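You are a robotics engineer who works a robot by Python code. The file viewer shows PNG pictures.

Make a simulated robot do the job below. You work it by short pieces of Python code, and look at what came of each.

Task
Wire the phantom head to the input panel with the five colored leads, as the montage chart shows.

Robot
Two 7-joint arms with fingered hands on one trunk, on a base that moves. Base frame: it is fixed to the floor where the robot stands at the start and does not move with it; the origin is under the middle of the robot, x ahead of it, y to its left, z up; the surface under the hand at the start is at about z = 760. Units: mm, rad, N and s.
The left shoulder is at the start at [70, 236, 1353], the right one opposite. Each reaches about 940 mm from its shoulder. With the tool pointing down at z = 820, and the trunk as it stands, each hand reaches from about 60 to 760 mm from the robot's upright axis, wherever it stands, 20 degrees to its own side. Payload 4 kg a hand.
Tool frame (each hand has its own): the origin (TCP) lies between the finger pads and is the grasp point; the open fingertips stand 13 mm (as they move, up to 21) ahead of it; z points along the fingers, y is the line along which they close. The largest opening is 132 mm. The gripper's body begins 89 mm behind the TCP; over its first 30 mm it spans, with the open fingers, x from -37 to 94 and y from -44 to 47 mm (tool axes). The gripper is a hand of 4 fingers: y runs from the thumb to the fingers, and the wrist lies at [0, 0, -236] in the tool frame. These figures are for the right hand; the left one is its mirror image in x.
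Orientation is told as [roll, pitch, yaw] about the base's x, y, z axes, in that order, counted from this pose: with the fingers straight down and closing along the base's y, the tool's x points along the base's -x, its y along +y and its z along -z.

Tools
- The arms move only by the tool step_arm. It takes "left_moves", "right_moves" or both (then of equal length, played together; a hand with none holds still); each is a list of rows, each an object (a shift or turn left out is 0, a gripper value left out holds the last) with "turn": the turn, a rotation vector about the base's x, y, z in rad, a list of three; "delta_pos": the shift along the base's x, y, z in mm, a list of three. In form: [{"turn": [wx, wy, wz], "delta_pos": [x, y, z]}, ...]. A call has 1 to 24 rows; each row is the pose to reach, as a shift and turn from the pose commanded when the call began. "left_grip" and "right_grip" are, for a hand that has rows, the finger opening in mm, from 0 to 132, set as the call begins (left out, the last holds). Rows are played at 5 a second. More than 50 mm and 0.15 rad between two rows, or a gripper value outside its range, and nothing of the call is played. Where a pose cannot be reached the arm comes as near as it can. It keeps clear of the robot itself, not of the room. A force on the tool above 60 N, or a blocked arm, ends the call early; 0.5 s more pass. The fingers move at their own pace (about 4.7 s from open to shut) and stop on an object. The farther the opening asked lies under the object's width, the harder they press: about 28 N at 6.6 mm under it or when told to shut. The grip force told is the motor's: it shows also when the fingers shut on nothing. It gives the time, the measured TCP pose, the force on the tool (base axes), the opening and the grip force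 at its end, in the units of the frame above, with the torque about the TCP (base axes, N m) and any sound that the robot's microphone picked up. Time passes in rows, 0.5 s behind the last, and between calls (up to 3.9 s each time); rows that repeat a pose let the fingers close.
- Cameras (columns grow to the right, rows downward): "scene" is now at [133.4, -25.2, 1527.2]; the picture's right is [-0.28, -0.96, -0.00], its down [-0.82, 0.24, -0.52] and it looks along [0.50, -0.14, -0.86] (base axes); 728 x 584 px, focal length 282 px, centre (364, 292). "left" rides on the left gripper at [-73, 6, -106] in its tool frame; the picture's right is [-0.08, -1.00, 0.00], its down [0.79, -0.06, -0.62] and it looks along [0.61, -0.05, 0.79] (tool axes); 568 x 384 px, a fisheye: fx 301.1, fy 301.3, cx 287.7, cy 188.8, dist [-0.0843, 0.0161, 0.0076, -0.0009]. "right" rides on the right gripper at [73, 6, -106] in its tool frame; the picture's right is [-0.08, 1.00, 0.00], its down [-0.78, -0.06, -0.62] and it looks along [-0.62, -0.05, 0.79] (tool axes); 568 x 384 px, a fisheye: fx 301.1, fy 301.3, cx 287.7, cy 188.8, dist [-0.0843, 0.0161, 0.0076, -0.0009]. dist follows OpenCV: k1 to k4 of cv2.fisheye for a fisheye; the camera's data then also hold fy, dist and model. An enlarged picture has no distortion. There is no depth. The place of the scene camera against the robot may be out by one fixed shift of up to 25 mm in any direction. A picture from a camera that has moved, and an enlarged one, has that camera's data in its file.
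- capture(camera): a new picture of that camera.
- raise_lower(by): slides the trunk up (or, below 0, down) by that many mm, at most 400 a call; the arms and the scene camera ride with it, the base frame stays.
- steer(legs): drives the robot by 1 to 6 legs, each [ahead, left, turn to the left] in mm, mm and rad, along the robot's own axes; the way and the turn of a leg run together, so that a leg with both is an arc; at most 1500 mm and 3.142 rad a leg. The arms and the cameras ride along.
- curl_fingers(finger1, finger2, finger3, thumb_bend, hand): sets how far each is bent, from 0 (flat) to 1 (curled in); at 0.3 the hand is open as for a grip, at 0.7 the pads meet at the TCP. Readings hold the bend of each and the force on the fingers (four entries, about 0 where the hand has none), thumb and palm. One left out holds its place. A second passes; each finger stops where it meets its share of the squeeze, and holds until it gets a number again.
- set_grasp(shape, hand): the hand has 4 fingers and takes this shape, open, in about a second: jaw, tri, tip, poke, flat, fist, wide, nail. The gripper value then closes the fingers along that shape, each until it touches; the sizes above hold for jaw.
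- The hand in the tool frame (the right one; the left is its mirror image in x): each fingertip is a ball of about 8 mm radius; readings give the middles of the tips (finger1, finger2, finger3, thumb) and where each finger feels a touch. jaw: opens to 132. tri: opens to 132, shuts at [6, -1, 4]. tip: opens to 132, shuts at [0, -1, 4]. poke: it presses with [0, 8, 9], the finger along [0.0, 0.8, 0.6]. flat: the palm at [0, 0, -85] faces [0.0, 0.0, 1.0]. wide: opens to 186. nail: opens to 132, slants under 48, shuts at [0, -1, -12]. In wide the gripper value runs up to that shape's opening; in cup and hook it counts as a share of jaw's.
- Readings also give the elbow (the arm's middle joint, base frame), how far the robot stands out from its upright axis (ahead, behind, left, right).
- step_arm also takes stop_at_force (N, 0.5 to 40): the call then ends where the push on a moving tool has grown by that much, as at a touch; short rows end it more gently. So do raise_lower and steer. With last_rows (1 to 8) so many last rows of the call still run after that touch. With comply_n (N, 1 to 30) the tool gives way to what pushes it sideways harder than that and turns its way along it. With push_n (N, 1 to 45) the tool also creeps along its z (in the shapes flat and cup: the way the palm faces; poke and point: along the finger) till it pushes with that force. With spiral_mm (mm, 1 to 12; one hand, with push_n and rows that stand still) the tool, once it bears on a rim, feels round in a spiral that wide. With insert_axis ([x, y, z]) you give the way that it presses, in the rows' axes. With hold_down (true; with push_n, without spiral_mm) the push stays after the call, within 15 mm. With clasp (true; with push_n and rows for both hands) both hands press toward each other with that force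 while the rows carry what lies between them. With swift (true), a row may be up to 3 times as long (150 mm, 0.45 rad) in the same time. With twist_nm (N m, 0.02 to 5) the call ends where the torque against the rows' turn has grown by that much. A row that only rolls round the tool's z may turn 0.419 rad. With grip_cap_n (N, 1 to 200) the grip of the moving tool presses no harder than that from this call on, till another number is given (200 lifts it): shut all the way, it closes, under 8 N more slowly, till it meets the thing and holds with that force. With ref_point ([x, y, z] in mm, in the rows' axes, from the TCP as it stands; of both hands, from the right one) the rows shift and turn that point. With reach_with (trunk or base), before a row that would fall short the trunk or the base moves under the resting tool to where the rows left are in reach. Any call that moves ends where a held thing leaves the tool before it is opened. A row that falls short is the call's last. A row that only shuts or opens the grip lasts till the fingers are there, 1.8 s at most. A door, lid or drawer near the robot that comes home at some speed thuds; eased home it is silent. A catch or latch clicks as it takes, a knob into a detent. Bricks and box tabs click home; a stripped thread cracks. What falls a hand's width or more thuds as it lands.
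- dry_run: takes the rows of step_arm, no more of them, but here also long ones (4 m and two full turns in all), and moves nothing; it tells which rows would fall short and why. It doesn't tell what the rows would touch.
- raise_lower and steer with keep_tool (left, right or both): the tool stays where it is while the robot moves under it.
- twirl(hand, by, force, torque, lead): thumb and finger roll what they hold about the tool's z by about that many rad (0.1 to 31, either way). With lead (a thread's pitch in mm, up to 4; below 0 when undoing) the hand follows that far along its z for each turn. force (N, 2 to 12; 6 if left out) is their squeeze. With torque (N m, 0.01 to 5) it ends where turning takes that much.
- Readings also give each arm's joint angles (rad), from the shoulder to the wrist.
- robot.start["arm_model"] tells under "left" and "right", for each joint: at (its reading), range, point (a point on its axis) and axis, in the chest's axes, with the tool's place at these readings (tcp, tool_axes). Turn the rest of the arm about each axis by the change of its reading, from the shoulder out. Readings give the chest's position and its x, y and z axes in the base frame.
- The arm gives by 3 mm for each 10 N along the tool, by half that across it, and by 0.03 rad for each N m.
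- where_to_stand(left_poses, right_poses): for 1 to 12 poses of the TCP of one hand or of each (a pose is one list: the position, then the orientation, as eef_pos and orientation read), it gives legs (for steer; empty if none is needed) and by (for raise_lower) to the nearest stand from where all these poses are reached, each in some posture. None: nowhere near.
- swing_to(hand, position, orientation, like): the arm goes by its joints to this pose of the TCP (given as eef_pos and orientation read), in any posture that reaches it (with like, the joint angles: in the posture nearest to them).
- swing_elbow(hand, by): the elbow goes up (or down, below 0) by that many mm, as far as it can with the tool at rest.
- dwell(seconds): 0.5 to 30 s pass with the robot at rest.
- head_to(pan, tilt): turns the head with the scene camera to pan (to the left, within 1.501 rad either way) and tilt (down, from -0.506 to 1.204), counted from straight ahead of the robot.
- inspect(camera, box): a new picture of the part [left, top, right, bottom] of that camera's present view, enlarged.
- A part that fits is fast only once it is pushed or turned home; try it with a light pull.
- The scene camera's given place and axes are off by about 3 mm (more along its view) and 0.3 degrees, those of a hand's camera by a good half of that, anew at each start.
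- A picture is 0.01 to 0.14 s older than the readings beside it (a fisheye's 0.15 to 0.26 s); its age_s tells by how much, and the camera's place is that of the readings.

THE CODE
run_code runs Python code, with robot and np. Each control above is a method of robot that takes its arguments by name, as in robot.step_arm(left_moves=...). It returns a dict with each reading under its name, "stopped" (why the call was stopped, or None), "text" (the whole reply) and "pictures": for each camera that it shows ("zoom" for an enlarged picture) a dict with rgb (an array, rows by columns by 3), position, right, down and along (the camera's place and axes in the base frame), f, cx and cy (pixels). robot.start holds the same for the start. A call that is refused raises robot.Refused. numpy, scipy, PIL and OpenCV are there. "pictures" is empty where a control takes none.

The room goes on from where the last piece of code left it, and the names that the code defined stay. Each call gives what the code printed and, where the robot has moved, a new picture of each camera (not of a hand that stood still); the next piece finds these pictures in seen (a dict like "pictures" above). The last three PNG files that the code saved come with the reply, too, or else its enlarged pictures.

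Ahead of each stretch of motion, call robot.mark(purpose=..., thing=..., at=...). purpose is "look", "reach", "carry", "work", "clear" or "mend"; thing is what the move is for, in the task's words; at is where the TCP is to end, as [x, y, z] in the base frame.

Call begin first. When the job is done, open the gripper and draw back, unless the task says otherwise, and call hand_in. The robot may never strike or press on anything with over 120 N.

Request:
begin()

```text
The code runs in /workdir/runs/start0.
time_s: 0.0
left_eef_pos: [485.4, -16.7, 1019.6]
left_orientation: [0.0, 0.001, 0.0]
left_force: [-0.2, -0.1, 0.5]
left_ft_torque: [0.03, -0.01, 0.02]
left_width: 132.0
left_grasp_force: 0.0
left_shape: jaw
left_bend: [0.3, 0.3, 0.3, 0.3]
left_finger forces: [0.0, 0.0, 0.0, 0.0, 0.1, 0.1]
left_fingertips: [[-22.9, 73.9, 6.2], [-0.1, 73.5, 5.1], [23.0, 72.8, 4.7], [0.0, -76.3, 4.5]]
left_joint angles: [1.735, 0.134, -1.841, 1.658, -1.309, 0.138, -1.621]
left_elbow: [414.0, 253.1, 1401.1]
right_eef_pos: [486.1, -461.3, 1045.9]
right_orientation: [0.003, 0.002, 0.002]
right_force: [0.3, -0.4, 0.2]
right_ft_torque: [-0.01, 0.0, -0.03]
right_width: 131.9
right_grasp_force: 0.0
right_shape: jaw
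right_bend: [0.3, 0.3, 0.3, 0.3]
right_finger forces: [0.0, 0.0, 0.0, 0.0, 0.0, 0.0]
right_fingertips: [[23.3, 74.0, 4.5], [0.1, 74.0, 5.6], [-22.8, 74.0, 5.6], [-0.4, -74.7, 4.6]]
right_joint angles: [-0.688, 2.234, 0.246, 1.792, -0.925, 0.368, 0.663]
right_elbow: [234.2, -502.8, 1506.7]
trunk travel left (down, up): [-833.0, 107.0]
robot x, y, heading: [-2.0, -0.7, 0.002]
stands out: [585.0, 288.0, 313.0, 588.0]
chest position: [4.6, -2.4, 1353.0]
chest axes: [[1.0, 0.0, -0.0036], [0.0, 1.0, 0.0017], [0.0036, -0.0017, 1.0]]
head pan, tilt: [-0.283, 1.025]
at 0 s; pictures: scene, right, left
```

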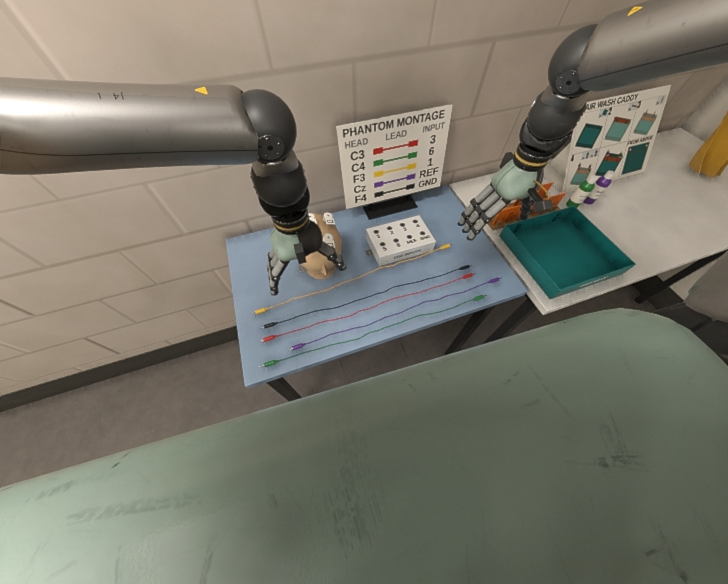

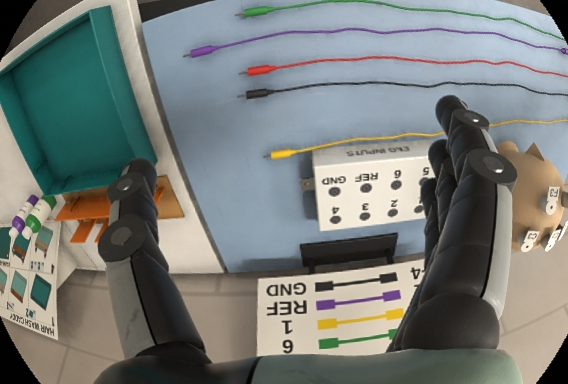

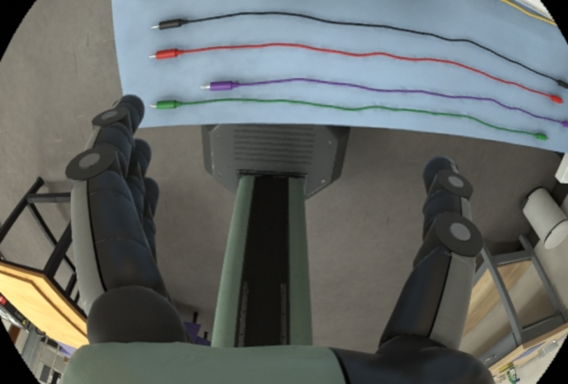

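```python
import json
print(robot.start.keys())
for k,v in robot.start['pictures'].items():
    print(k,{a:(b if a!='rgb' else b.shape) for a,b in v.items()})
print(robot.start['arm_model'])
from PIL import Image
def zoom(cam,box,name):
    r=robot.inspect(camera=cam,box=box)
    p=r['pictures']['zoom']
    Image.fromarray(p['rgb']).save(name)
    return p
z1=zoom('scene',[325,95,465,215],'z1.png')
z2=zoom('scene',[280,190,380,290],'z2.png')
z3=zoom('scene',[355,200,455,280],'z3.png')
print({a:(b if a!='rgb' else b.shape) for a,b in z1.items()})
```

```text
dict_keys(['stopped', 'text', 'time_s', 'left_eef_pos', 'left_orientation', 'left_force', 'left_ft_torque', 'left_width', 'left_grasp_force', 'left_shape', 'left_bend', 'left_finger forces', 'left_fingertips', 'left_joint angles', 'left_elbow', 'right_eef_pos', 'right_orientation', 'right_force', 'right_ft_torque', 'right_width', 'right_grasp_force', 'right_shape', 'right_bend', 'right_finger forces', 'right_fingertips', 'right_joint angles', 'right_elbow', 'trunk travel left (down, up)', 'robot x, y, heading', 'stands out', 'chest position', 'chest axes', 'head pan, tilt', 'pictures', 'arm_model'])
scene {'position': array([ 133.4,  -25.2, 1527.2]), 'right': array([-2.795e-01, -9.601e-01, -6.000e-04]), 'down': array([-0.8226,  0.2398, -0.5155]), 'along': array([ 0.4951, -0.1436, -0.8569]), 'f': 282.2, 'cx': 364.0, 'cy': 292.0, 'age_s': 0.033, 'rgb': (584, 728, 3)}
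right {'position': array([ 414.3, -457.7, 1152.6]), 'right': array([0.078 , 0.9969, 0.0016]), 'down': array([ 0.7845, -0.0624,  0.617 ]), 'along': array([ 0.6152, -0.0468, -0.787 ]), 'f': 301.1, 'cx': 287.7, 'cy': 188.8, 'fy': 301.3, 'dist': array([-0.0843,  0.0161,  0.0076, -0.0009]), 'model': 'fisheye', 'age_s': 0.217, 'rgb': (384, 568, 3)}
left {'position': array([ 559.2,  -11.9, 1125.7]), 'right': array([ 0.0777, -0.997 , -0.0014]), 'down': array([-0.7844, -0.062 ,  0.6172]), 'along': array([-0.6154, -0.0468, -0.7868]), 'f': 301.1, 'cx': 287.7, 'cy': 188.8, 'fy': 301.3, 'dist': array([-0.0843,  0.0161,  0.0076, -0.0009]), 'model': 'fisheye', 'age_s': 0.189, 'rgb': (384, 568, 3)}
{'left': {'at': [1.73538, 0.13387, -1.84062, 1.65824, -1.30917, 0.13858, -1.62071], 'range': [[-1.15192, 2.96706], [-0.40143, 2.56563], [-2.56563, 2.56563], [0.03491, 2.51327], [-1.46608, 1.46608], [-2.00713, 2.00713], [-3.00197, 3.00197]], 'point': [[65.1, 164.5, 0.2], [65.1, 237.8, 0.1], [166.9, 251.7, 17.4], [409.9, 254.2, 50.2], [464.8, -14.2, -16.3], [476.1, -13.8, -93.9], [476.5, -14.0, -148.9]], 'axis': [[0.0, -1.0, 0.0017], [-0.1674, 0.0017, 0.9859], [-0.9771, -0.1337, -0.1657], [0.1263, 0.2626, -0.9566], [-0.9883, -0.0497, -0.1441], [-0.0498, 0.9988, -0.0028], [-0.0062, 0.0025, 1.0]], 'slides': [False, False, False, False, False, False, False], 'tcp': [477.6, -14.4, -330.3], 'tool_axes': [[-1.0, 0.0, -0.0062], [0.0, 1.0, -0.0025], [0.0062, -0.0025, -1.0]]}, 'right': {'at': [-0.68749, 2.23455, 0.24679, 1.79315, -0.9245, 0.36774, 0.66305], 'range': [[-1.15192, 2.96706], [-0.40143, 2.56563], [-2.56563, 2.56563], [0.03491, 2.51327], [-1.46608, 1.46608], [-2.00713, 2.00713], [-3.00197, 3.00197]], 'point': [[65.1, -160.0, 0.8], [65.1, -233.2, 0.9], [105.6, -315.2, 50.8], [227.7, -501.9, 152.7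], [460.2, -435.4, 7.9], [478.1, -457.8, -65.2], [478.4, -457.9, -120.2]], 'axis': [[0.0, -1.0, 0.0017], [-0.7752, 0.0011, 0.6317], [0.3892, -0.7869, 0.4789], [0.2931, 0.5987, 0.7455], [0.5722, -0.7345, 0.3649], [0.788, 0.6156, 0.0036], [0.0064, -0.0023, -1.0]], 'slides': [False, False, False, False, False, False, False], 'tcp': [479.6, -458.3, -301.5], 'tool_axes': [[-1.0, -0.0002, -0.0064], [-0.0001, 1.0, -0.0023], [0.0064, -0.0023, -1.0]]}}
{'position': array([ 133.4,  -25.2, 1527.2]), 'right': array([-2.795e-01, -9.601e-01, -6.000e-04]), 'down': array([-0.8226,  0.2398, -0.5155]), 'along': array([ 0.4951, -0.1436, -0.8569]), 'f': 1373.4, 'cx': 213.1, 'cy': 958.7, 'age_s': 0.033, 'rgb': (584, 728, 3)}
at 0 s; pictures: z1.png, z2.png, z3.png
```

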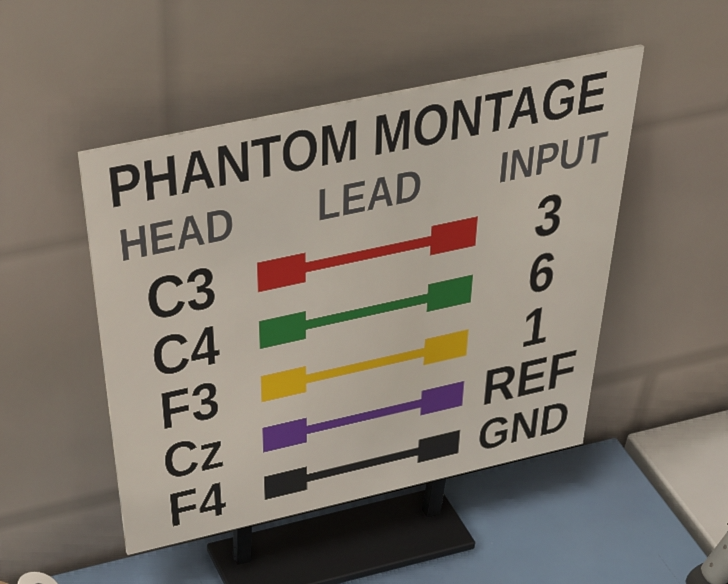

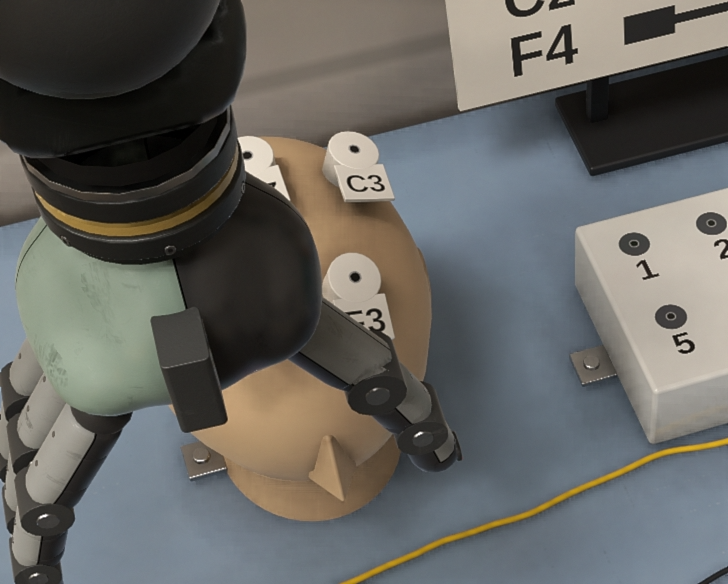

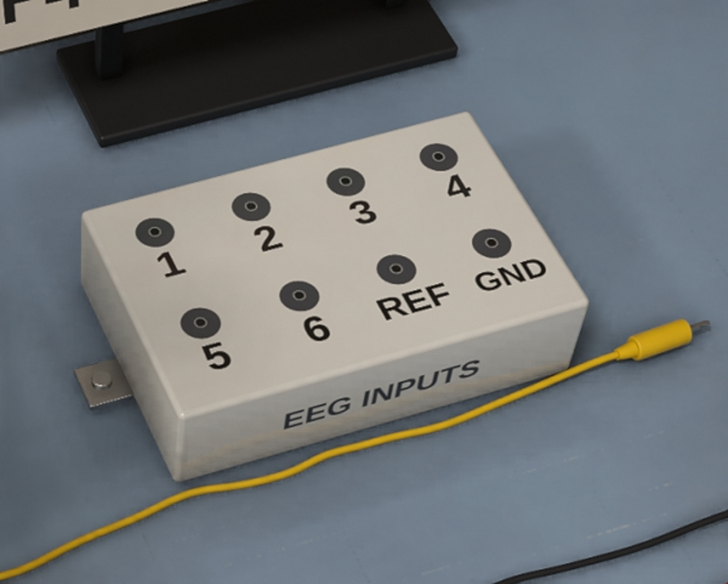

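```python
z4=zoom('scene',[240,295,330,375],'z1.png')
z5=zoom('scene',[425,235,515,310],'z2.png')
z6=zoom('right',[468,130,568,270],'z3.png')
```

```text
at 0 s; pictures: z1.png, z2.png, z3.png
```

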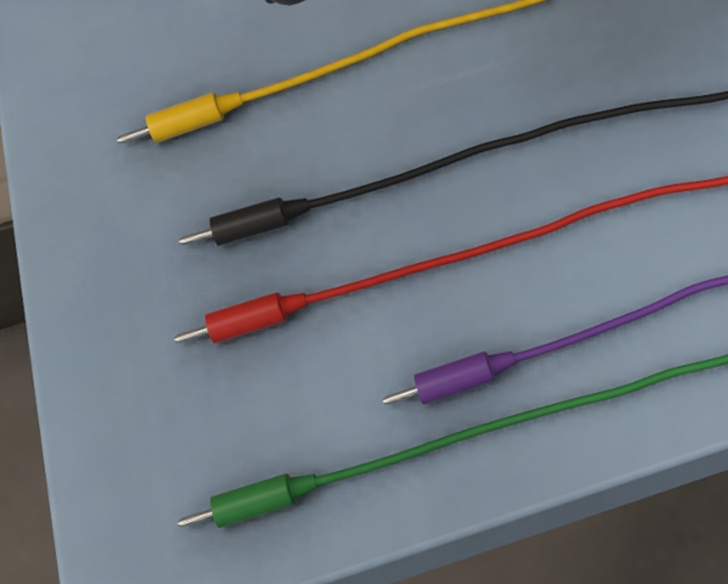

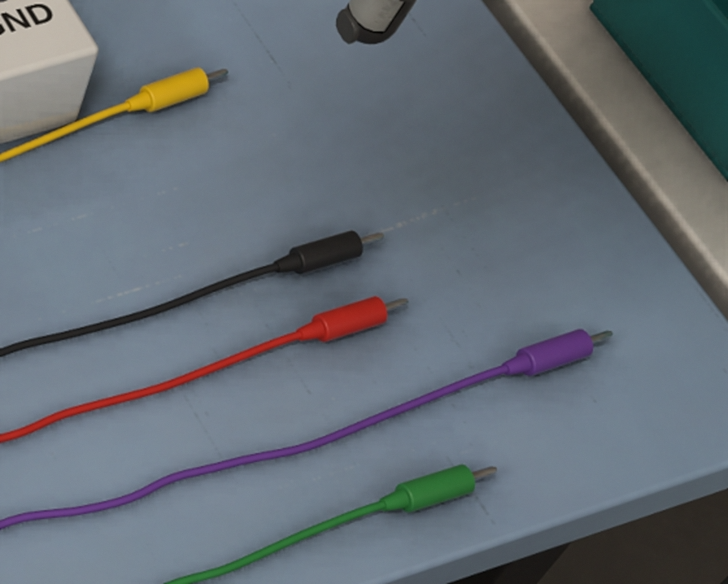

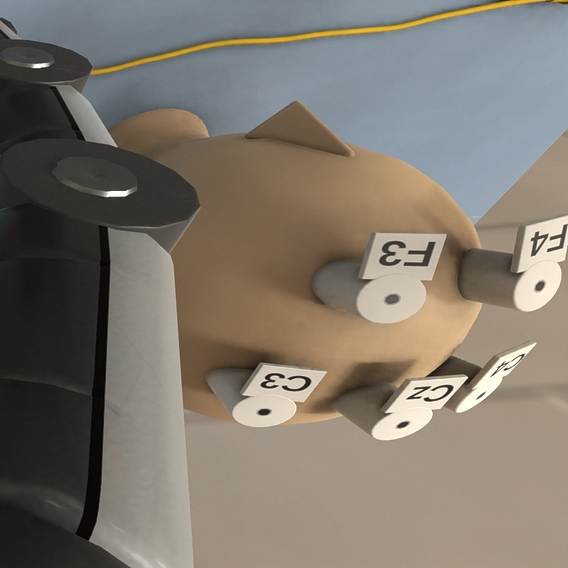

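```python
z7=zoom('left',[130,0,290,125],'z1.png')
z8=zoom('right',[170,0,320,110],'z2.png')
z9=zoom('right',[255,130,445,245],'z3.png')
for z in (z6,z7,z8,z9): print({a:(b if a!='rgb' else b.shape) for a,b in z.items()})
```

```text
{'position': array([ 414.3, -457.7, 1152.6]), 'right': array([0.078 , 0.9969, 0.0016]), 'down': array([ 0.7845, -0.0624,  0.617 ]), 'along': array([ 0.6152, -0.0468, -0.787 ]), 'f': 625.4, 'cx': -444.1, 'cy': 240.5, 'age_s': 0.217, 'rgb': (568, 568, 3)}
{'position': array([ 559.2,  -11.9, 1125.7]), 'right': array([ 0.0777, -0.997 , -0.0014]), 'down': array([-0.7844, -0.062 ,  0.6172]), 'along': array([-0.6154, -0.0468, -0.7868]), 'f': 752.6, 'cx': 560.9, 'cy': 700.6, 'age_s': 0.189, 'rgb': (568, 568, 3)}
{'position': array([ 414.3, -457.7, 1152.6]), 'right': array([0.078 , 0.9969, 0.0016]), 'down': array([ 0.7845, -0.0624,  0.617 ]), 'along': array([ 0.6152, -0.0468, -0.787 ]), 'f': 880.3, 'cx': 453.2, 'cy': 766.3, 'age_s': 0.217, 'rgb': (568, 568, 3)}
{'position': array([ 414.3, -457.7, 1152.6]), 'right': array([0.078 , 0.9969, 0.0016]), 'down': array([ 0.7845, -0.0624,  0.617 ]), 'along': array([ 0.6152, -0.0468, -0.787 ]), 'f': 795.1, 'cx': 88.0, 'cy': 288.0, 'age_s': 0.217, 'rgb': (568, 568, 3)}
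at 0 s; pictures: z1.png, z2.png, z3.png
```

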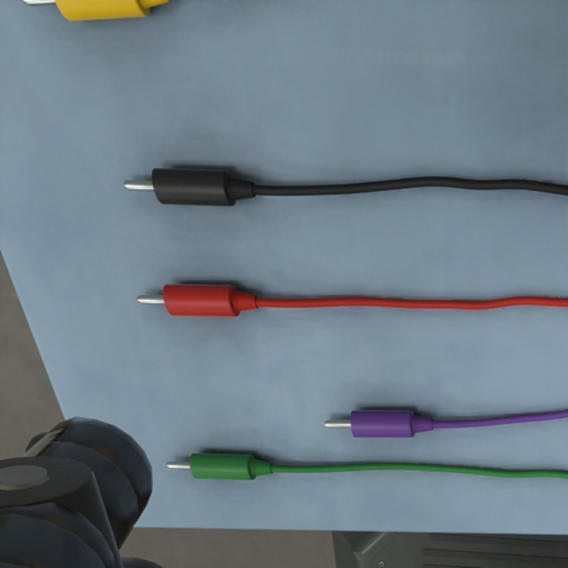

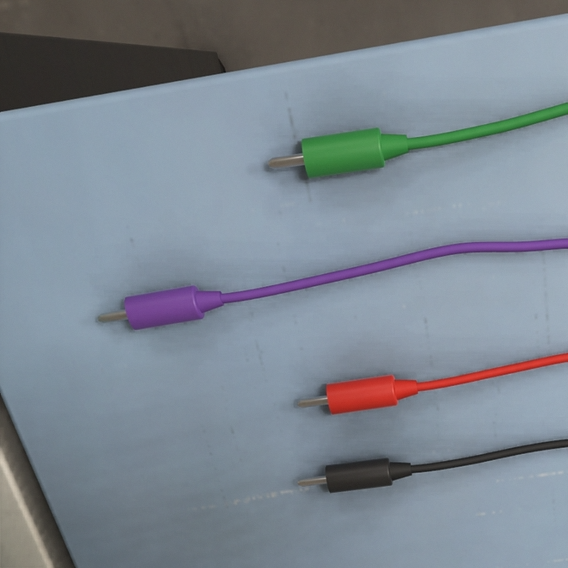

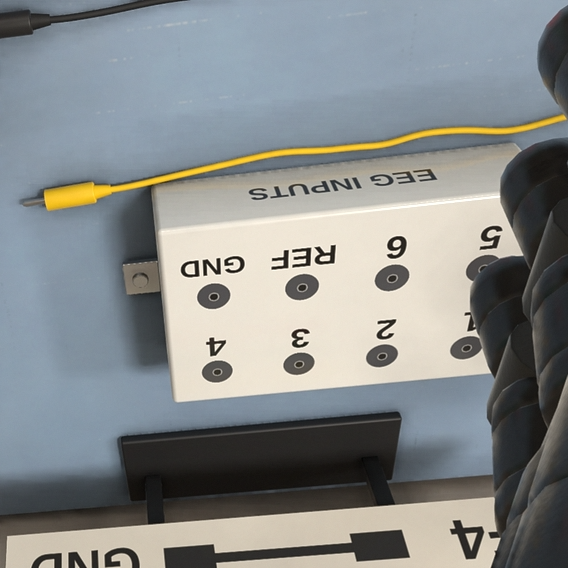

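```python
import cv2
from scipy.spatial.transform import Rotation as Rot
from scipy.optimize import least_squares
np.set_printoptions(precision=2,suppress=True,linewidth=160)
def ray(p,u,v):
    if p.get('model')=='fisheye':
        K=np.array([[p['f'],0,p['cx']],[0,p['fy'],p['cy']],[0,0,1.]])
        x,y=cv2.fisheye.undistortPoints(np.array([[[u,v]]],float),K,np.array(p['dist']))[0,0]
    else:
        x=(u-p['cx'])/p['f']; y=(v-p['cy'])/p['f']
    d=p['right']*x+p['down']*y+p['along']
    return np.array(p['position'],float),d/np.linalg.norm(d)
def onz(p,u,v,z,sh=np.zeros(3)):
    o,d=ray(p,u,v); o=o+sh
    return o+d*(z-o[2])/d[2]
def tri(rays):
    A=np.zeros((3,3));b=np.zeros(3)
    for o,d in rays:
        M=np.eye(3)-np.outer(d,d);A+=M;b+=M@o
    X=np.linalg.solve(A,b)
    return X,[np.linalg.norm(np.cross(X-o,d)) for o,d in rays]
obs={
 'C3':[(z2,354.5,149.5),(z6,264,412)],
 'F3':[(z2,355,277),(z6,392,299)],
 'Cz':[(z2,248,155.5),(z6,403,425)],
 '2':[(z3,251,206),(z9,382,356)],
 '3':[(z3,345.5,181),(z9,299,364)],
 '4':[(z3,438.5,156.5),(z9,217.5,372)],
 '6':[(z3,299.5,295.5),(z9,392,278)],
 'REF':[(z3,396,269),(z9,302,287)],
 'GND':[(z3,491.5,243),(z9,213.5,296.5)],
 'kL':[(z4,179,242),(z7,124,185)],
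 'rL':[(z4,174,340),(z7,137,299)],
 'pL':[(z4,383,402),(z7,324,424)],
 'gL':[(z4,178,524),(z7,166,464)],
 'kR':[(z5,384,235),(z8,295,484)],
 'rR':[(z5,409,301),(z8,295,404)],
 'pR':[(z5,613,334),(z8,96,320)],
 'gR':[(z5,497,470),(z8,265,165)],
}
def isscene(p): return p['position'][2]>1400
def rs(ob,sh):
    out=[]
    for p,u,v in ob:
        o,d=ray(p,u,v)
        out.append((o+(sh if isscene(p) else 0),d))
    return out
def res(sh):
    r=[]
    for k,ob in obs.items():
        (o1,d1),(o2,d2)=rs(ob,sh)
        n=np.cross(d1,d2);n/=np.linalg.norm(n)
        r.append((o1-o2)@n)
    return np.array(r)
for k,ob in obs.items(): print(k,*tri(rs(ob,np.zeros(3))))
s=least_squares(res,np.zeros(3));print(s.x,s.fun, np.linalg.svd(s.jac)[1:])
for k,ob in obs.items(): print(k,*tri(rs(ob,s.x)))
```

```text
C3 [733.37 -94.19 946.57] [np.float64(6.752800056823848), np.float64(6.752800056823864)]
F3 [655.9  -77.54 941.66] [np.float64(7.88542817045816), np.float64(7.885428170458509)]
Cz [726.86 -43.11 962.51] [np.float64(6.757823540735161), np.float64(6.75782354073513)]
2 [ 769.19 -302.9   797.71] [np.float64(7.842595940244399), np.float64(7.842595940244302)]
3 [ 774.25 -352.79  795.19] [np.float64(7.722295797750323), np.float64(7.722295797750548)]
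4 [ 779.7  -403.24  792.32] [np.float64(7.518285660152471), np.float64(7.518285660152625)]
6 [ 707.81 -306.3   799.28] [np.float64(8.533915532312609), np.float64(8.533915532312749)]
REF [ 712.56 -355.98  796.6 ] [np.float64(8.604941068017013), np.float64(8.604941068016924)]
GND [ 717.69 -406.44  793.74] [np.float64(8.433935195009298), np.float64(8.433935195009324)]
kL [526.62 161.04 782.6 ] [np.float64(9.3510057811172), np.float64(9.35100578111727)]
rL [486.88 166.97 781.77] [np.float64(9.30839522240106), np.float64(9.30839522240111)]
pL [441.25  94.31 784.22] [np.float64(8.30150653971486), np.float64(8.30150653971482)]
gL [415.95 172.67 780.44] [np.float64(9.192902213198849), np.float64(9.192902213198893)]
kR [ 563.05 -535.06  762.7 ] [np.float64(10.878898688986057), np.float64(10.878898688986155)]
rR [ 526.7  -526.56  768.39] [np.float64(10.821419234333332), np.float64(10.82141923433339)]
pR [ 484.08 -591.9   782.91] [np.float64(9.929110926993891), np.float64(9.929110926993845)]
gR [ 441.87 -518.92  775.91] [np.float64(10.313522407325419), np.float64(10.313522407325294)]
[-16.55 -13.1   -6.55] [-0.24  0.13 -0.26  0.12  0.09 -0.05  0.01  0.2  -0.04 -0.13 -0.06  0.13  0.04  0.2   0.08 -0.34  0.04] (array([3.47, 2.01, 0.95]), array([[-0.78, -0.29, -0.55],
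       [-0.11,  0.94, -0.33],
       [-0.61,  0.2 ,  0.77]]))
C3 [ 716.1  -107.77  950.09] [np.float64(0.12168238025416693), np.float64(0.12168238025421146)]
F3 [641.57 -90.84 944.26] [np.float64(0.06633942504040939), np.float64(0.0663394250405752)]
Cz [711.   -57.17 964.63] [np.float64(0.13186056708873248), np.float64(0.131860567088876)]
2 [ 744.72 -310.67  811.8 ] [np.float64(0.05901778302877524), np.float64(0.05901778302862673)]
3 [ 747.39 -358.48  811.74] [np.float64(0.04498191938009741), np.float64(0.04498191937996787)]
4 [ 749.91 -406.24  811.87] [np.float64(0.027069177652281257), np.float64(0.027069177652287533)]
6 [ 686.73 -313.95  811.98] [np.float64(0.0032080026725238315), np.float64(0.003208002672528449)]
REF [ 689.58 -361.69  811.55] [np.float64(0.10225282620996878), np.float64(0.10225282620990231)]
GND [ 692.33 -409.65  811.47] [np.float64(0.02156347545895959), np.float64(0.021563475458891514)]
kL [522.16 160.77 762.22] [np.float64(0.06250951812656927), np.float64(0.06250951812657457)]
rL [480.81 166.55 762.33] [np.float64(0.027670734545873824), np.float64(0.02767073454589065)]
pL [433.09  92.13 762.26] [np.float64(0.06421954783024944), np.float64(0.06421954783029615)]
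gL [407.38 171.92 762.4 ] [np.float64(0.021862040904268708), np.float64(0.021862040904438957)]
kR [ 551.49 -538.42  766.28] [np.float64(0.10191704747958773), np.float64(0.10191704747972047)]
rR [ 517.35 -531.81  767.19] [np.float64(0.04135185845827521), np.float64(0.04135185845830319)]
pR [ 479.37 -605.05  766.53] [np.float64(0.16874795915644528), np.float64(0.16874795915631371)]
gR [ 434.34 -527.12  766.38] [np.float64(0.018307535787211164), np.float64(0.018307535787129695)]
at 0 s; pictures: none, as the robot has not moved
```

```python
SH=s.x.copy()
za=zoom('scene',[252,352,284,377],'z1.png')
zb=zoom('scene',[255,225,355,305],'z2.png')
zc=zoom('scene',[450,150,570,246],'z3.png')
```

```text
at 0 s; pictures: z1.png, z2.png, z3.png
```

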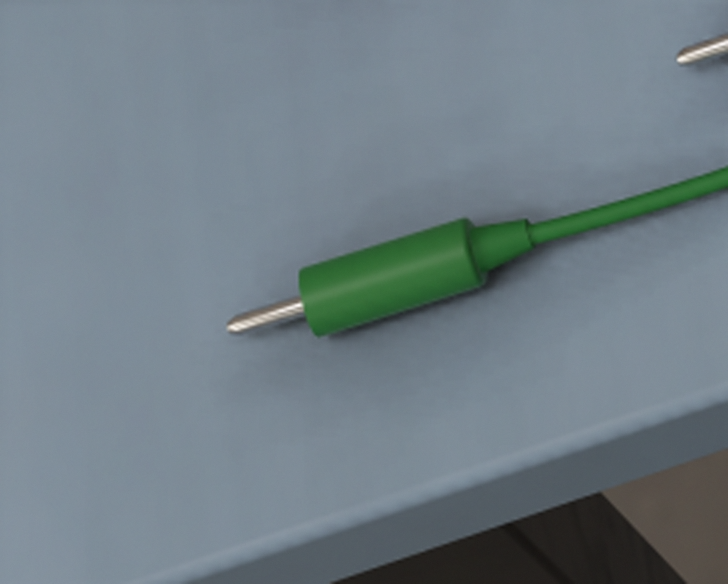

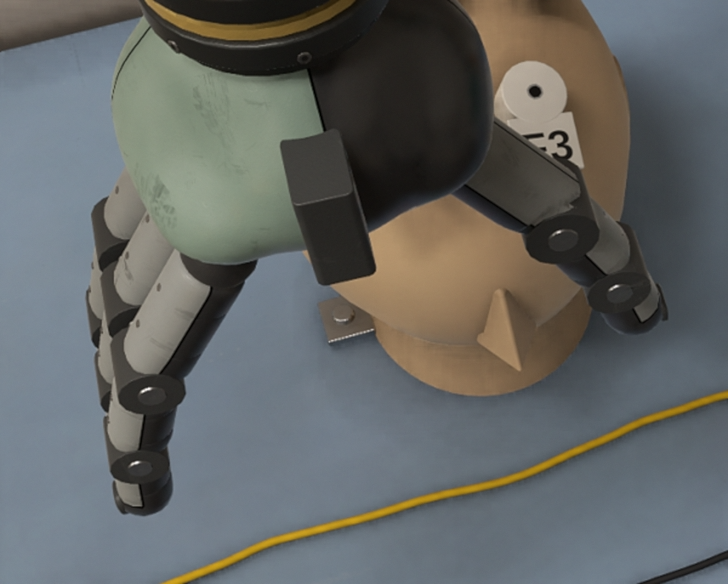

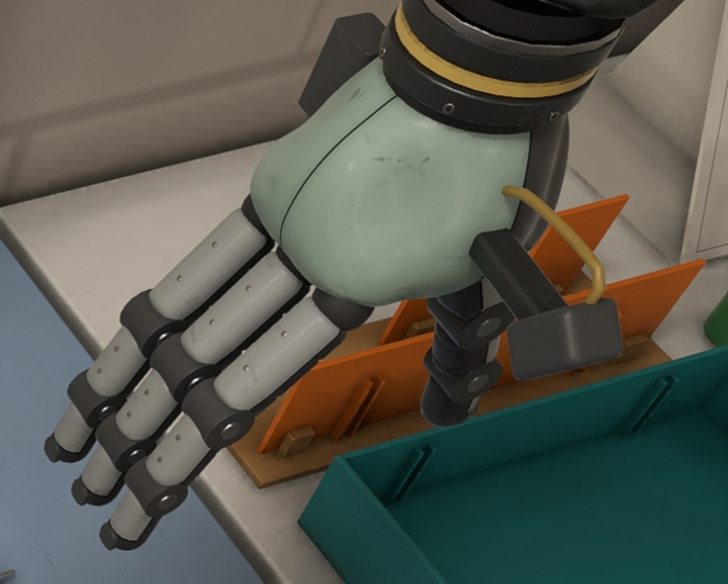

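```python
zc_=766
P=lambda p,u,v,z=zc_: onz(p,u,v,z,SH if isscene(p) else np.zeros(3))
tip=P(za,226,329); f1=P(za,301,269); f2=P(za,322,337); b1=P(za,467,218); b2=P(za,486,285); e=P(za,532,233)
print('dia',np.linalg.norm(f1-f2),np.linalg.norm(b1-b2),'len',np.linalg.norm((f1+f2)/2-(b1+b2)/2),'pin',np.linalg.norm((f1+f2)/2-tip),'relief',np.linalg.norm((b1+b2)/2-e))
print(za['f'])
pl={'yL':(z4,(117,141),(241,98)),'kL':(z4,(179,242),(308,204)),'rL':(z4,(174,340),(305,299)),'pL':(z4,(383,402),(513,358)),'gL':(z4,(178,524),(316,481)),
    'yR':(z5,(228,73),(128,106)),'kR':(z5,(384,235),(277,265)),'rR':(z5,(409,301),(300,333)),'pR':(z5,(613,334),(506,368)),'gR':(z5,(497,470),(384,504))}
plug={}
for k,(p,a,b) in pl.items():
    A=P(p,*a);B=P(p,*b);d=(A-B);L=np.linalg.norm(d);d/=L
    plug[k]=(A,d)
    print(k,A,B,L,np.degrees(np.arctan2(d[1],d[0])))
sc=robot.start['pictures']['scene']
for n,uv in dict(tl=(226,238),bl=(245,386),br=(527,292),tr=(449,185)).items(): print(n,P(sc,*uv,760))
print('panel',[P(z3,*uv,811.7) for uv in [(83,213),(468,112),(588,300),(177,416),(155,232),(200,322)]])
print('panel bottom',P(z3,177,481,760),P(z3,570,367,760))
print('chart base',[P(z3,*uv,760) for uv in [(102,147),(457,55)]])
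print('head base front',P(zb,500,396,760))
print('F4',P(z6,540,286,944.3),'C4',P(z6,481,394,950))
print('yellow cable',[P(zb,*uv,762) for uv in [(275,542),(500,483),(720,397)]])
```

```text
dia 12.88742351748302 12.628158291632252 len 27.848725509475344 pin 14.2822564857861 relief 9.479928992573955
4515.4
yL [572.46 179.71 766.  ] [578.27 128.9  766.  ] 51.13759411078142 96.51821598339917
kL [520.11 159.71 766.  ] [522.37 108.43 766.  ] 51.33096252397713 92.52136348282302
rL [479.04 165.53 766.  ] [481.86 114.74 766.  ] 50.868593141664846 93.18002797947712
pL [431.55  91.55 766.  ] [435.12  40.95 766.  ] 50.72469407751868 94.0398319925578
gL [406.01 170.94 766.  ] [407.98 119.98 766.  ] 50.99573685417819 92.2049871118859
yR [ 652.11 -513.82  766.  ] [ 647.16 -463.23  766.  ] 50.8410831427178 -84.40890699418941
kR [ 551.75 -538.58  766.  ] [ 550.22 -487.96  766.  ] 50.634145367895705 -88.26119354821077
rR [ 518.03 -532.58  766.  ] [ 516.13 -481.72  766.  ] 50.89414752857893 -87.86332835553685
pR [ 479.5  -605.57  766.  ] [ 476.86 -554.83  766.  ] 50.80479789460568 -87.02093148743221
gR [ 434.51 -527.35  766.  ] [ 433.04 -476.92  766.  ] 50.45795437530625 -88.32850070576417
tl [908.84 242.71 760.  ]
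bl [367.57 214.04 760.  ]
br [ 412.91 -657.79  760.  ]
tr [ 947.85 -640.39  760.  ]
panel [array([ 762.61, -234.32,  811.7 ]), array([ 773.53, -430.81,  811.7 ]), array([ 647.97, -438.23,  811.7 ]), array([ 637.02, -239.81,  811.7 ]), array([ 741.95, -262.9 ,  811.7 ]), array([ 684.75, -266.  ,  811.7 ])]
panel bottom [ 639.24 -243.02  760.  ] [ 650.69 -442.35  760.  ]
chart base [array([ 850.5, -270.8,  760. ]), array([ 862.09, -469.65,  760.  ])]
head base front [638.9  -54.04 760.  ]
F4 [638.21 -30.36 944.3 ] C4 [709.67  -5.75 950.  ]
yellow cable [array([591.37,  53.2 , 762.  ]), array([593.35, -44.59, 762.  ]), array([ 609.74, -147.42,  762.  ])]
at 0 s; pictures: none, as the robot has not moved
```

```python
zr1=zoom('right',[520,175,568,260],'z1.png')
zs1=zoom('scene',[305,205,345,250],'z2.png')
print({a:(b if a!='rgb' else b.shape) for a,b in zr1.items()})
```

```text
{'position': array([ 414.3, -457.7, 1152.6]), 'right': array([0.08, 1.  , 0.  ]), 'down': array([ 0.78, -0.06,  0.62]), 'along': array([ 0.62, -0.05, -0.79]), 'f': 1039.0, 'cx': -1090.5, 'cy': 112.4, 'age_s': 0.217, 'rgb': (568, 568, 3)}
at 0 s; pictures: z1.png, z2.png
```

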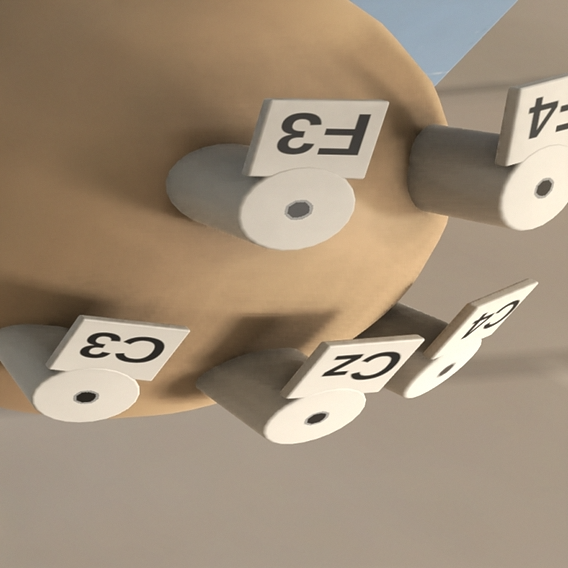

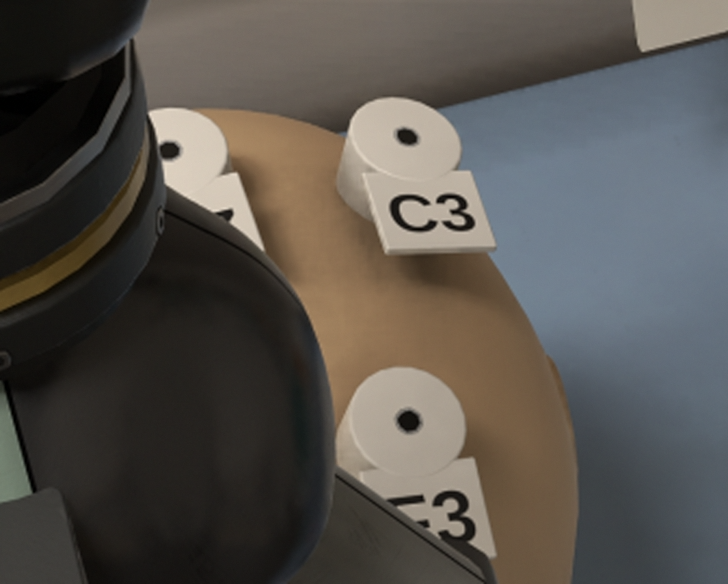

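```python
from scipy.ndimage import map_coordinates, gaussian_filter
def proj(p,X):
    X=np.atleast_2d(X)
    o=np.array(p['position'])+(SH if isscene(p) else 0)
    M=np.stack([p['right'],p['down'],p['along']],1)
    c=np.linalg.solve(M,(X-o).T).T
    x=c[:,0]/c[:,2];y=c[:,1]/c[:,2]
    if p.get('model')=='fisheye':
        r=np.hypot(x,y)+1e-12;t=np.arctan(r);k=p['dist']
        td=t*(1+k[0]*t**2+k[1]*t**4+k[2]*t**6+k[3]*t**8)
        return np.stack([p['f']*x*td/r+p['cx'],p['fy']*y*td/r+p['cy']],1)
    return np.stack([p['f']*x+p['cx'],p['f']*y+p['cy']],1)
def unit(v): v=np.array(v,float);return v/np.linalg.norm(v)
def circ(c,n,r,N=72):
    a=unit(np.cross(n,[0,1,0]));b=np.cross(n,a);t=np.linspace(0,2*np.pi,N,endpoint=False)
    return c+r*(np.outer(np.cos(t),a)+np.outer(np.sin(t),b))
def edge_search(p,uv,nrm,w,thr=2.0):
    if '_g' not in p: p['_g']=gaussian_filter(p['rgb'].astype(float),(1,1,0))
    ts=np.arange(-w,w+.01,0.25)
    pts=uv[:,None,:]+ts[None,:,None]*nrm[:,None,:]
    vals=np.stack([map_coordinates(p['_g'][...,c],[pts[...,1],pts[...,0]],order=1,mode='nearest') for c in range(3)],-1)
    g=np.linalg.norm(np.gradient(vals,0.25,axis=1),axis=-1)
    i=g.argmax(1);H,W=p['rgb'].shape[:2]
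    ok=(g.max(1)>thr)&(i>0)&(i<len(ts)-1)&(uv[:,0]>2)&(uv[:,0]<W-3)&(uv[:,1]>2)&(uv[:,1]<H-3)
    return pts[np.arange(len(uv)),i],ok
def fit_disc(views,c0,n0,r=None,fixc=False):
    x=np.r_[c0,n0[0]/n0[2],n0[1]/n0[2],r or 11.]
    for w in (9,6,4,3,2.5):
        E=[]
        for p,h in views:
            uv=proj(p,circ(x[:3],unit([x[3],x[4],1]),x[5]))
            t=np.roll(uv,-1,0)-np.roll(uv,1,0);nr=np.stack([t[:,1],-t[:,0]],1);nr/=np.linalg.norm(nr,axis=1)[:,None]
            e,ok=edge_search(p,uv,nr,w);E.append((e,ok,nr))
        def f(x):
            o=[]
            for (p,h),(e,ok,nr) in zip(views,E):
                uv=proj(p,circ(x[:3],unit([x[3],x[4],1]),x[5]))
                o+=list(((uv-e)*nr).sum(1)[ok])
                if h is not None:o+=list((proj(p,x[:3])[0]-h))
            if r:o.append((x[5]-r)*3);o+= [o[-1]]*30
            return np.array(o)
        x=least_squares(f,x,loss='cauchy',f_scale=0.7).x
    return x[:3],unit([x[3],x[4],1]),x[5]
def draw(p,pts_list,name):
    im=p['rgb'].copy()
    for pts in pts_list:
        for u,v in proj(p,pts): 
            if abs(u)<5000 and abs(v)<5000: cv2.circle(im,(int(round(u)),int(round(v))),1,(255,0,255),-1)
    Image.fromarray(im).save(name)
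D={}
D['C3']=fit_disc([(zs1,(406.5,136)),(zr1,(86,397))],[716.1,-107.8,950.1],unit([0,-.25,1]))
D['F3']=fit_disc([(zs1,(408.5,421)),(zr1,(299,209))],[641.6,-90.8,944.3],unit([-.25,-.2,1]))
D['Cz']=fit_disc([(zs1,(170,150)),(zr1,(316.5,418))],[711,-57.2,964.6],unit([0,0,1]))
for k,v in D.items():print(k,v[0],np.round(v[1],3).tolist(),v[2])
r0=D['F3'][2]
D['F4']=fit_disc([(zr1,(544,188))],[638.2,-30.4,944.3],unit([-.25,.2,1]),r0)
D['C4']=fit_disc([(zr1,(447,370))],[709.7,-5.8,950],unit([0,.25,1]),r0)
for k,v in D.items():print(k,v[0],np.round(v[1],3).tolist(),v[2])
draw(zr1,[circ(*v) for v in D.values()],'z1.png');draw(zs1,[circ(*v) for v in D.values()],'z2.png')
```

```text
C3 [ 716.44 -107.14  949.26] [-0.081, -0.282, 0.956] 12.23406472715349
F3 [641.95 -90.45 943.57] [-0.391, -0.187, 0.901] 12.21042050252502
Cz [711.48 -56.51 963.56] [-0.103, -0.01, 0.995] 12.208339830945965
C3 [ 716.44 -107.14  949.26] [-0.081, -0.282, 0.956] 12.23406472715349
F3 [641.95 -90.45 943.57] [-0.391, -0.187, 0.901] 12.21042050252502
Cz [711.48 -56.51 963.56] [-0.103, -0.01, 0.995] 12.208339830945965
F4 [643.77 -20.75 939.05] [-0.401, 0.141, 0.905] 12.21042048314416
C4 [713.15  -1.78 947.82] [-0.113, 0.269, 0.957] 12.210422500974932
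at 0 s; pictures: z1.png, z2.png
```

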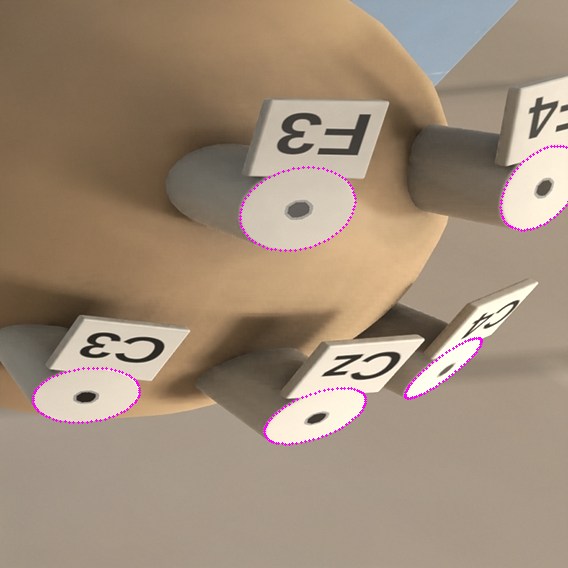

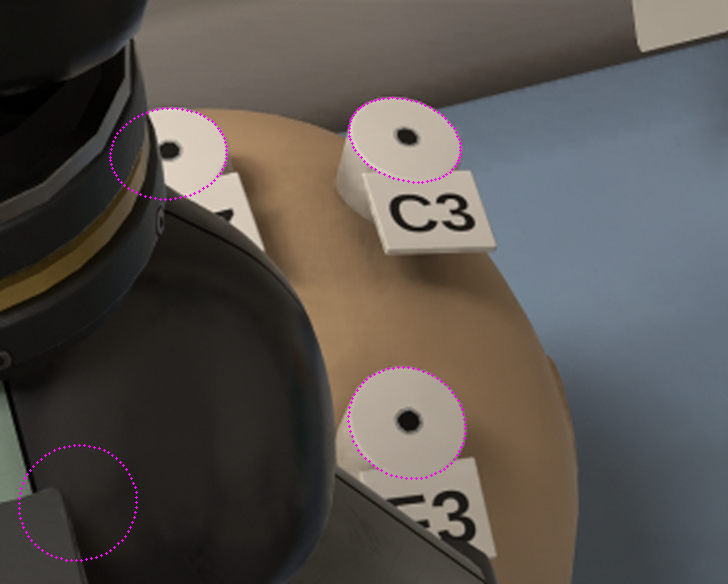

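```python
AM=robot.start['arm_model']
def rv(a,t):
    a=np.asarray(a,float);a=a/np.linalg.norm(a);K=np.array([[0,-a[2],a[1]],[a[2],0,-a[0]],[-a[1],a[0],0]])
    return np.eye(3)+np.sin(t)*K+(1-np.cos(t))*K@K
def fk(h,q,chest=np.array([4.6,-2.4,1353.])):
    m=AM[h];R=np.eye(3);t=np.zeros(3);pts=[];axs=[]
    for i in range(7):
        p=np.array(m['point'][i]);a=np.array(m['axis'][i])
        pts.append(R@p+t+chest);axs.append(R@a)
        Ri=rv(a,q[i]-m['at'][i]);t=t+R@(p-Ri@p);R=R@Ri
    return R@np.array(m['tcp'])+t+chest,R@np.array(m['tool_axes']).T,np.array(pts),np.array(axs)
def ik(h,pos,R,q0,chest=np.array([4.6,-2.4,1353.]),it=60):
    lo,hi=np.array(AM[h]['range']).T;q=np.array(q0,float)
    for k in range(it):
        p,Rc,pts,axs=fk(h,q,chest)
        e=np.r_[(pos-p)/300,Rot.from_matrix(R@Rc.T).as_rotvec()]
        J=np.vstack([np.cross(axs,p-pts).T/300,axs.T])
        Ji=J.T@np.linalg.inv(J@J.T+1e-3*np.eye(6))
        g=np.exp(-(q-lo)/.25)-np.exp(-(hi-q)/.25)
        dq=Ji@e+(np.eye(7)-np.linalg.pinv(J)@J)@g*(0.2 if k<it-8 else 0)
        dq*=min(1,.3/(np.abs(dq).max()+1e-9));q=np.clip(q+dq,lo,hi)
    p,Rc,pts,axs=fk(h,q,chest)
    err=np.linalg.norm(pos-p)+300*np.linalg.norm(Rot.from_matrix(R@Rc.T).as_rotvec())
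    return q,err,min((q-lo).min(),(hi-q).min()),pts
R0=np.diag([-1.,1,-1])
def o2R(o): return Rot.from_euler('xyz',o).as_matrix()@R0
def R2o(R): return Rot.from_matrix(R@R0.T).as_euler('xyz')
def pickR(h,a,th,opt):
    a=unit(a);up=np.array([0,0,1.]);z=a*np.sin(th)-up*np.cos(th);ps=a*np.cos(th)+up*np.sin(th)
    x=ps*(1 if h=='right' else -1)*(1 if opt=='A' else -1)
    return np.stack([x,np.cross(z,x),z],1)
def insR(h,n,az,th,opt):
    n=unit(n);d=np.array([np.cos(az),np.sin(az),0]);d=unit(d-n*(d@n))
    a=-n;up=-d;z=a*np.sin(th)-up*np.cos(th);ps=a*np.cos(th)+up*np.sin(th)
    x=ps*(1 if h=='right' else -1)*(1 if opt=='A' else -1)
    return np.stack([x,np.cross(z,x),z],1)
sock={k:(v[0],v[1]) for k,v in D.items()}
Z=np.array([0,0,1.])
for k,v in {'1':[742,-262.9],'3':[747.4,-358.5],'6':[686.7,-314],'REF':[689.6,-361.7],'GND':[692.3,-409.7]}.items(): sock[k]=(np.r_[v,811.7],Z)
job={'y':('F3','1'),'k':('F4','GND'),'r':('C3','3'),'p':('Cz','REF'),'g':('C4','6')}
rad=np.radians
import time;t0=time.time()
for ch in ([0,0,0],[0,0,-130],[80,-190,-100],[80,-190,0]):
  chest=np.array([4.6,-2.4,1353.])+ch
  for h,S,i,sg in (('left','L',0,-1),('right','R',1,1)):
    for opt in 'AB':
      line=f'{ch} {h} {opt}: '
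      for c in 'yrg':
        th=rad(28 if c=='y' else 38)
        A,d=plug[c+S];q,e,m,_=ik(h,A-d*32,pickR(h,d,th,opt),AM[h]['at'],chest)
        line+=f'| {c} pick {m:.2f}{"!" if e>3 else ""} ins'
        for az in (0,30,60,90):
            p,n=sock[job[c][i]]
            q2,e,m,_=ik(h,p+n*20,insR(h,n,sg*rad(az),th,opt),q,chest)
            line+=f' {m:.2f}{"!" if e>3 else ""}'
      print(line)
print(time.time()-t0)
```

```text
[0, 0, 0] left A: | y pick 0.00! ins 0.21 0.71 0.89 0.83| r pick 0.00! ins 0.25 0.49 0.56 0.27| g pick 0.02 ins 0.77 0.90 0.94 0.49
[0, 0, 0] left B: | y pick 0.00! ins 0.20 0.00! 0.00! 0.00!| r pick 0.00! ins 0.18 0.36 0.13 0.00!| g pick 0.00! ins 0.58 0.20 0.04 0.00!
[0, 0, 0] right A: | y pick 0.00! ins 0.00! 0.00! 0.00! 0.00!| r pick 0.00! ins 0.00! 0.00! 0.00! 0.00!| g pick 0.00! ins 0.00! 0.00! 0.00! 0.00!
[0, 0, 0] right B: | y pick 0.00! ins 0.00! 0.00! 0.00! 0.00!| r pick 0.00! ins 0.00! 0.00! 0.00! 0.00!| g pick 0.00! ins 0.00! 0.00! 0.00! 0.00!
[0, 0, -130] left A: | y pick 0.08 ins 0.33 0.59 0.69 0.88| r pick 0.04 ins 0.20 0.48 0.59 0.37| g pick 0.09 ins 0.77 0.77 0.87 0.78
[0, 0, -130] left B: | y pick 0.00! ins 0.32 0.03 0.00! 0.00!| r pick 0.00! ins 0.18 0.42 0.21 0.03| g pick 0.08 ins 0.77 0.30 0.06 0.10
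[0, 0, -130] right A: | y pick 0.00! ins 0.00! 0.00! 0.00! 0.00!| r pick 0.00! ins 0.00! 0.00! 0.00! 0.00!| g pick 0.00! ins 0.00! 0.00! 0.00! 0.00!
[0, 0, -130] right B: | y pick 0.00! ins 0.00! 0.00! 0.00! 0.00!| r pick 0.00! ins 0.00! 0.00! 0.00! 0.00!| g pick 0.00! ins 0.00! 0.00! 0.00! 0.00!
[80, -190, -100] left A: | y pick 0.16 ins 0.09 0.30 0.37 0.60| r pick 0.09 ins 0.16 0.52 0.67 0.66| g pick 0.07 ins 0.38 0.52 0.83 0.74
[80, -190, -100] left B: | y pick 0.00! ins 0.09 0.00! 0.00! 0.00!| r pick 0.00! ins 0.17 0.37 0.00! 0.00!| g pick 0.05 ins 0.38 0.00! 0.00! 0.00!
[80, -190, -100] right A: | y pick 0.00! ins 0.00! 0.00! 0.00! 0.00!| r pick 0.00! ins 0.00! 0.00! 0.00! 0.00!| g pick 0.00! ins 0.00! 0.00! 0.00! 0.00!
[80, -190, -100] right B: | y pick 0.00! ins 0.00! 0.00! 0.00! 0.00!| r pick 0.00! ins 0.00! 0.00! 0.00! 0.00!| g pick 0.00! ins 0.00! 0.00! 0.00! 0.00!
[80, -190, 0] left A: | y pick 0.22 ins 0.45 0.56 0.58 0.76| r pick 0.10 ins 0.60 0.65 0.79 0.70| g pick 0.08 ins 0.57 0.71 0.87 0.74
[80, -190, 0] left B: | y pick 0.00! ins 0.08 0.00! 0.00! 0.00!| r pick 0.00! ins 0.41 0.23 0.00! 0.00!| g pick 0.00 ins 0.22 0.00! 0.00! 0.11
[80, -190, 0] right A: | y pick 0.00! ins 0.00! 0.00! 0.00! 0.00!| r pick 0.00! ins 0.00! 0.00! 0.00! 0.00!| g pick 0.00! ins 0.00! 0.00! 0.00! 0.00!
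[80, -190, 0] right B: | y pick 0.00! ins 0.00! 0.00! 0.00! 0.00!| r pick 0.00! ins 0.00! 0.00! 0.00! 0.00!| g pick 0.00! ins 0.00! 0.00! 0.00! 0.00!
4.075186252593994
at 0 s; pictures: none, as the robot has not moved
```

```python
rng=np.random.default_rng(0)
def ikall(h,pos,R,chest,N=30):
    lo,hi=np.array(AM[h]['range']).T;out=[]
    for i in range(N):
        q,e,m,pts=ik(h,pos,R,rng.uniform(lo,hi),chest,it=90)
        if e<2 and all(np.abs(q-o[0]).max()>.4 for o in out): out.append((q,m,pts[3]))
    return sorted(out,key=lambda o:-o[1])
for ch in ([0,0,-100],[80,-190,0],[100,-200,-80]):
  chest=np.array([4.6,-2.4,1353.])+ch
  for h,S in (('left','L'),('right','R')):
    for opt in 'AB':
      for c in 'yg':
        th=rad(28 if c=='y' else 38);A,d=plug[c+S]
        print(ch,h,opt,c,[(o[0].round(2).tolist(),round(float(o[1]),2),o[2].round().tolist()) for o in ikall(h,A-d*32,pickR(h,d,th,opt),chest,20)[:2]])
```

```text
[0, 0, -100] left A y [([1.43, -0.16, -2.32, 0.79, -1.39, 0.18, -0.46], 0.07, [403.0, 158.0, 1186.0]), ([0.58, 0.03, -0.6, 1.18, -0.19, -1.95, -2.38], 0.06, [283.0, 226.0, 977.0])]
[0, 0, -100] left A g [([1.54, -0.22, -2.41, 1.51, -1.39, 0.15, 0.17], 0.07, [403.0, 139.0, 1221.0])]
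[0, 0, -100] left B y [([0.63, 0.07, -0.81, 1.16, 0.33, -1.95, 0.39], 0.05, [292.0, 236.0, 985.0]), ([1.41, -0.14, -2.25, 0.76, -1.43, 0.12, 2.65], 0.04, [402.0, 161.0, 1180.0])]
[0, 0, -100] left B g []
[0, 0, -100] right A y [([0.66, 0.29, -0.3, 0.89, 0.74, -1.45, 2.38], 0.56, [299.0, -325.0, 1007.0]), ([0.82, 0.49, -0.48, 0.79, -0.97, -1.34, -2.25], 0.49, [318.0, -388.0, 1061.0])]
[0, 0, -100] right A g [([-0.05, 0.54, -0.0, 1.79, -0.66, -1.78, -2.5], 0.23, [88.0, -413.0, 954.0]), ([0.16, 0.85, -0.75, 1.75, 1.01, -1.82, 2.77], 0.19, [134.0, -482.0, 1016.0])]
[0, 0, -100] right B y [([0.64, 0.3, -0.31, 0.91, 0.67, -1.47, -0.69], 0.54, [295.0, -330.0, 1005.0]), ([0.68, 0.45, -0.3, 0.93, -0.61, -1.48, 0.49], 0.53, [293.0, -379.0, 1028.0])]
[0, 0, -100] right B g [([-0.07, 0.6, -0.1, 1.81, -0.36, -1.76, 0.46], 0.25, [83.0, -430.0, 965.0]), ([1.48, 0.82, -2.26, 1.68, -1.37, -0.56, 2.57], 0.09, [321.0, -474.0, 1212.0])]
[80, -190, 0] left A y [([0.24, 0.34, -0.36, 1.38, -0.46, -1.71, -2.31], 0.3, [259.0, 149.0, 1038.0]), ([0.36, 0.33, -0.79, 1.23, 1.14, -1.72, 2.72], 0.28, [291.0, 138.0, 1048.0])]
[80, -190, 0] left A g [([-0.08, 0.57, -0.63, 1.81, -0.35, -1.86, -2.09], 0.15, [152.0, 216.0, 1049.0]), ([1.24, 0.3, -2.41, 1.68, -1.39, -0.44, 0.1], 0.08, [462.0, 129.0, 1222.0])]
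[80, -190, 0] left B y [([0.29, 0.37, -0.67, 1.35, 0.67, -1.71, -0.03], 0.3, [269.0, 153.0, 1044.0]), ([1.22, 0.42, -2.05, 1.18, -1.29, -0.36, 2.59], 0.18, [453.0, 163.0, 1227.0])]
[80, -190, 0] left B g [([-0.06, 0.59, -0.68, 1.82, -0.26, -1.85, 0.99], 0.15, [156.0, 222.0, 1053.0]), ([0.13, 0.71, -1.09, 1.81, 0.46, -1.87, 0.59], 0.14, [202.0, 249.0, 1075.0])]
[80, -190, 0] right A y [([0.48, 0.28, -0.55, 1.12, -0.63, -1.57, -2.24], 0.44, [331.0, -507.0, 1067.0]), ([0.46, 0.12, -0.66, 0.99, 1.04, -1.49, 2.55], 0.43, [329.0, -447.0, 1055.0])]
[80, -190, 0] right A g [([0.03, 0.55, -0.75, 1.77, -0.28, -1.86, -2.16], 0.15, [182.0, -590.0, 1048.0]), ([1.25, 0.23, -2.4, 1.62, -1.39, -0.42, 0.04], 0.08, [468.0, -484.0, 1224.0])]
[80, -190, 0] right B y [([0.46, 0.14, -0.67, 1.01, 0.98, -1.51, -0.53], 0.48, [327.0, -454.0, 1055.0]), ([0.47, 0.28, -0.55, 1.13, -0.58, -1.57, 0.85], 0.44, [329.0, -507.0, 1066.0])]
[80, -190, 0] right B g [([0.05, 0.58, -0.81, 1.77, -0.15, -1.85, 0.91], 0.15, [187.0, -596.0, 1052.0]), ([0.17, 0.64, -1.07, 1.76, 0.33, -1.86, 0.62], 0.15, [215.0, -612.0, 1066.0])]
[100, -200, -80] left A y [([1.51, 0.49, -2.28, 1.55, -1.29, -0.21, -0.34], 0.17, [486.0, 178.0, 1234.0]), ([0.14, 0.31, -0.19, 1.68, -0.43, -1.93, -2.48], 0.08, [249.0, 135.0, 948.0])]
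[100, -200, -80] left A g [([1.46, 0.31, -2.5, 2.02, -1.4, -0.35, 0.3], 0.06, [502.0, 123.0, 1213.0])]
[100, -200, -80] left B y [([1.47, 0.52, -2.21, 1.54, -1.34, -0.25, 2.79], 0.13, [481.0, 185.0, 1225.0]), ([0.18, 0.45, -0.46, 1.69, 0.17, -1.91, 0.31], 0.09, [257.0, 175.0, 966.0])]
[100, -200, -80] left B g [([1.48, 0.29, -2.52, 2.02, -1.38, -0.34, -2.84], 0.04, [504.0, 118.0, 1217.0])]
[100, -200, -80] right A y [([1.47, 0.28, -2.24, 1.31, -1.28, -0.19, -0.56], 0.18, [507.0, -510.0, 1223.0]), ([0.35, 0.25, -0.37, 1.47, -0.5, -1.85, -2.48], 0.16, [314.0, -511.0, 966.0])]
[100, -200, -80] right A g [([1.48, 0.16, -2.49, 1.95, -1.39, -0.27, 0.28], 0.08, [512.0, -474.0, 1220.0])]
[100, -200, -80] right B y [([0.38, 0.34, -0.59, 1.5, 0.09, -1.83, 0.26], 0.17, [317.0, -534.0, 974.0]), ([1.45, 0.3, -2.2, 1.3, -1.31, -0.22, 2.56], 0.16, [505.0, -514.0, 1217.0])]
[100, -200, -80] right B g [([1.5, 0.14, -2.51, 1.95, -1.36, -0.26, -2.86], 0.05, [514.0, -467.0, 1224.0])]
at 0 s; pictures: none, as the robot has not moved
```

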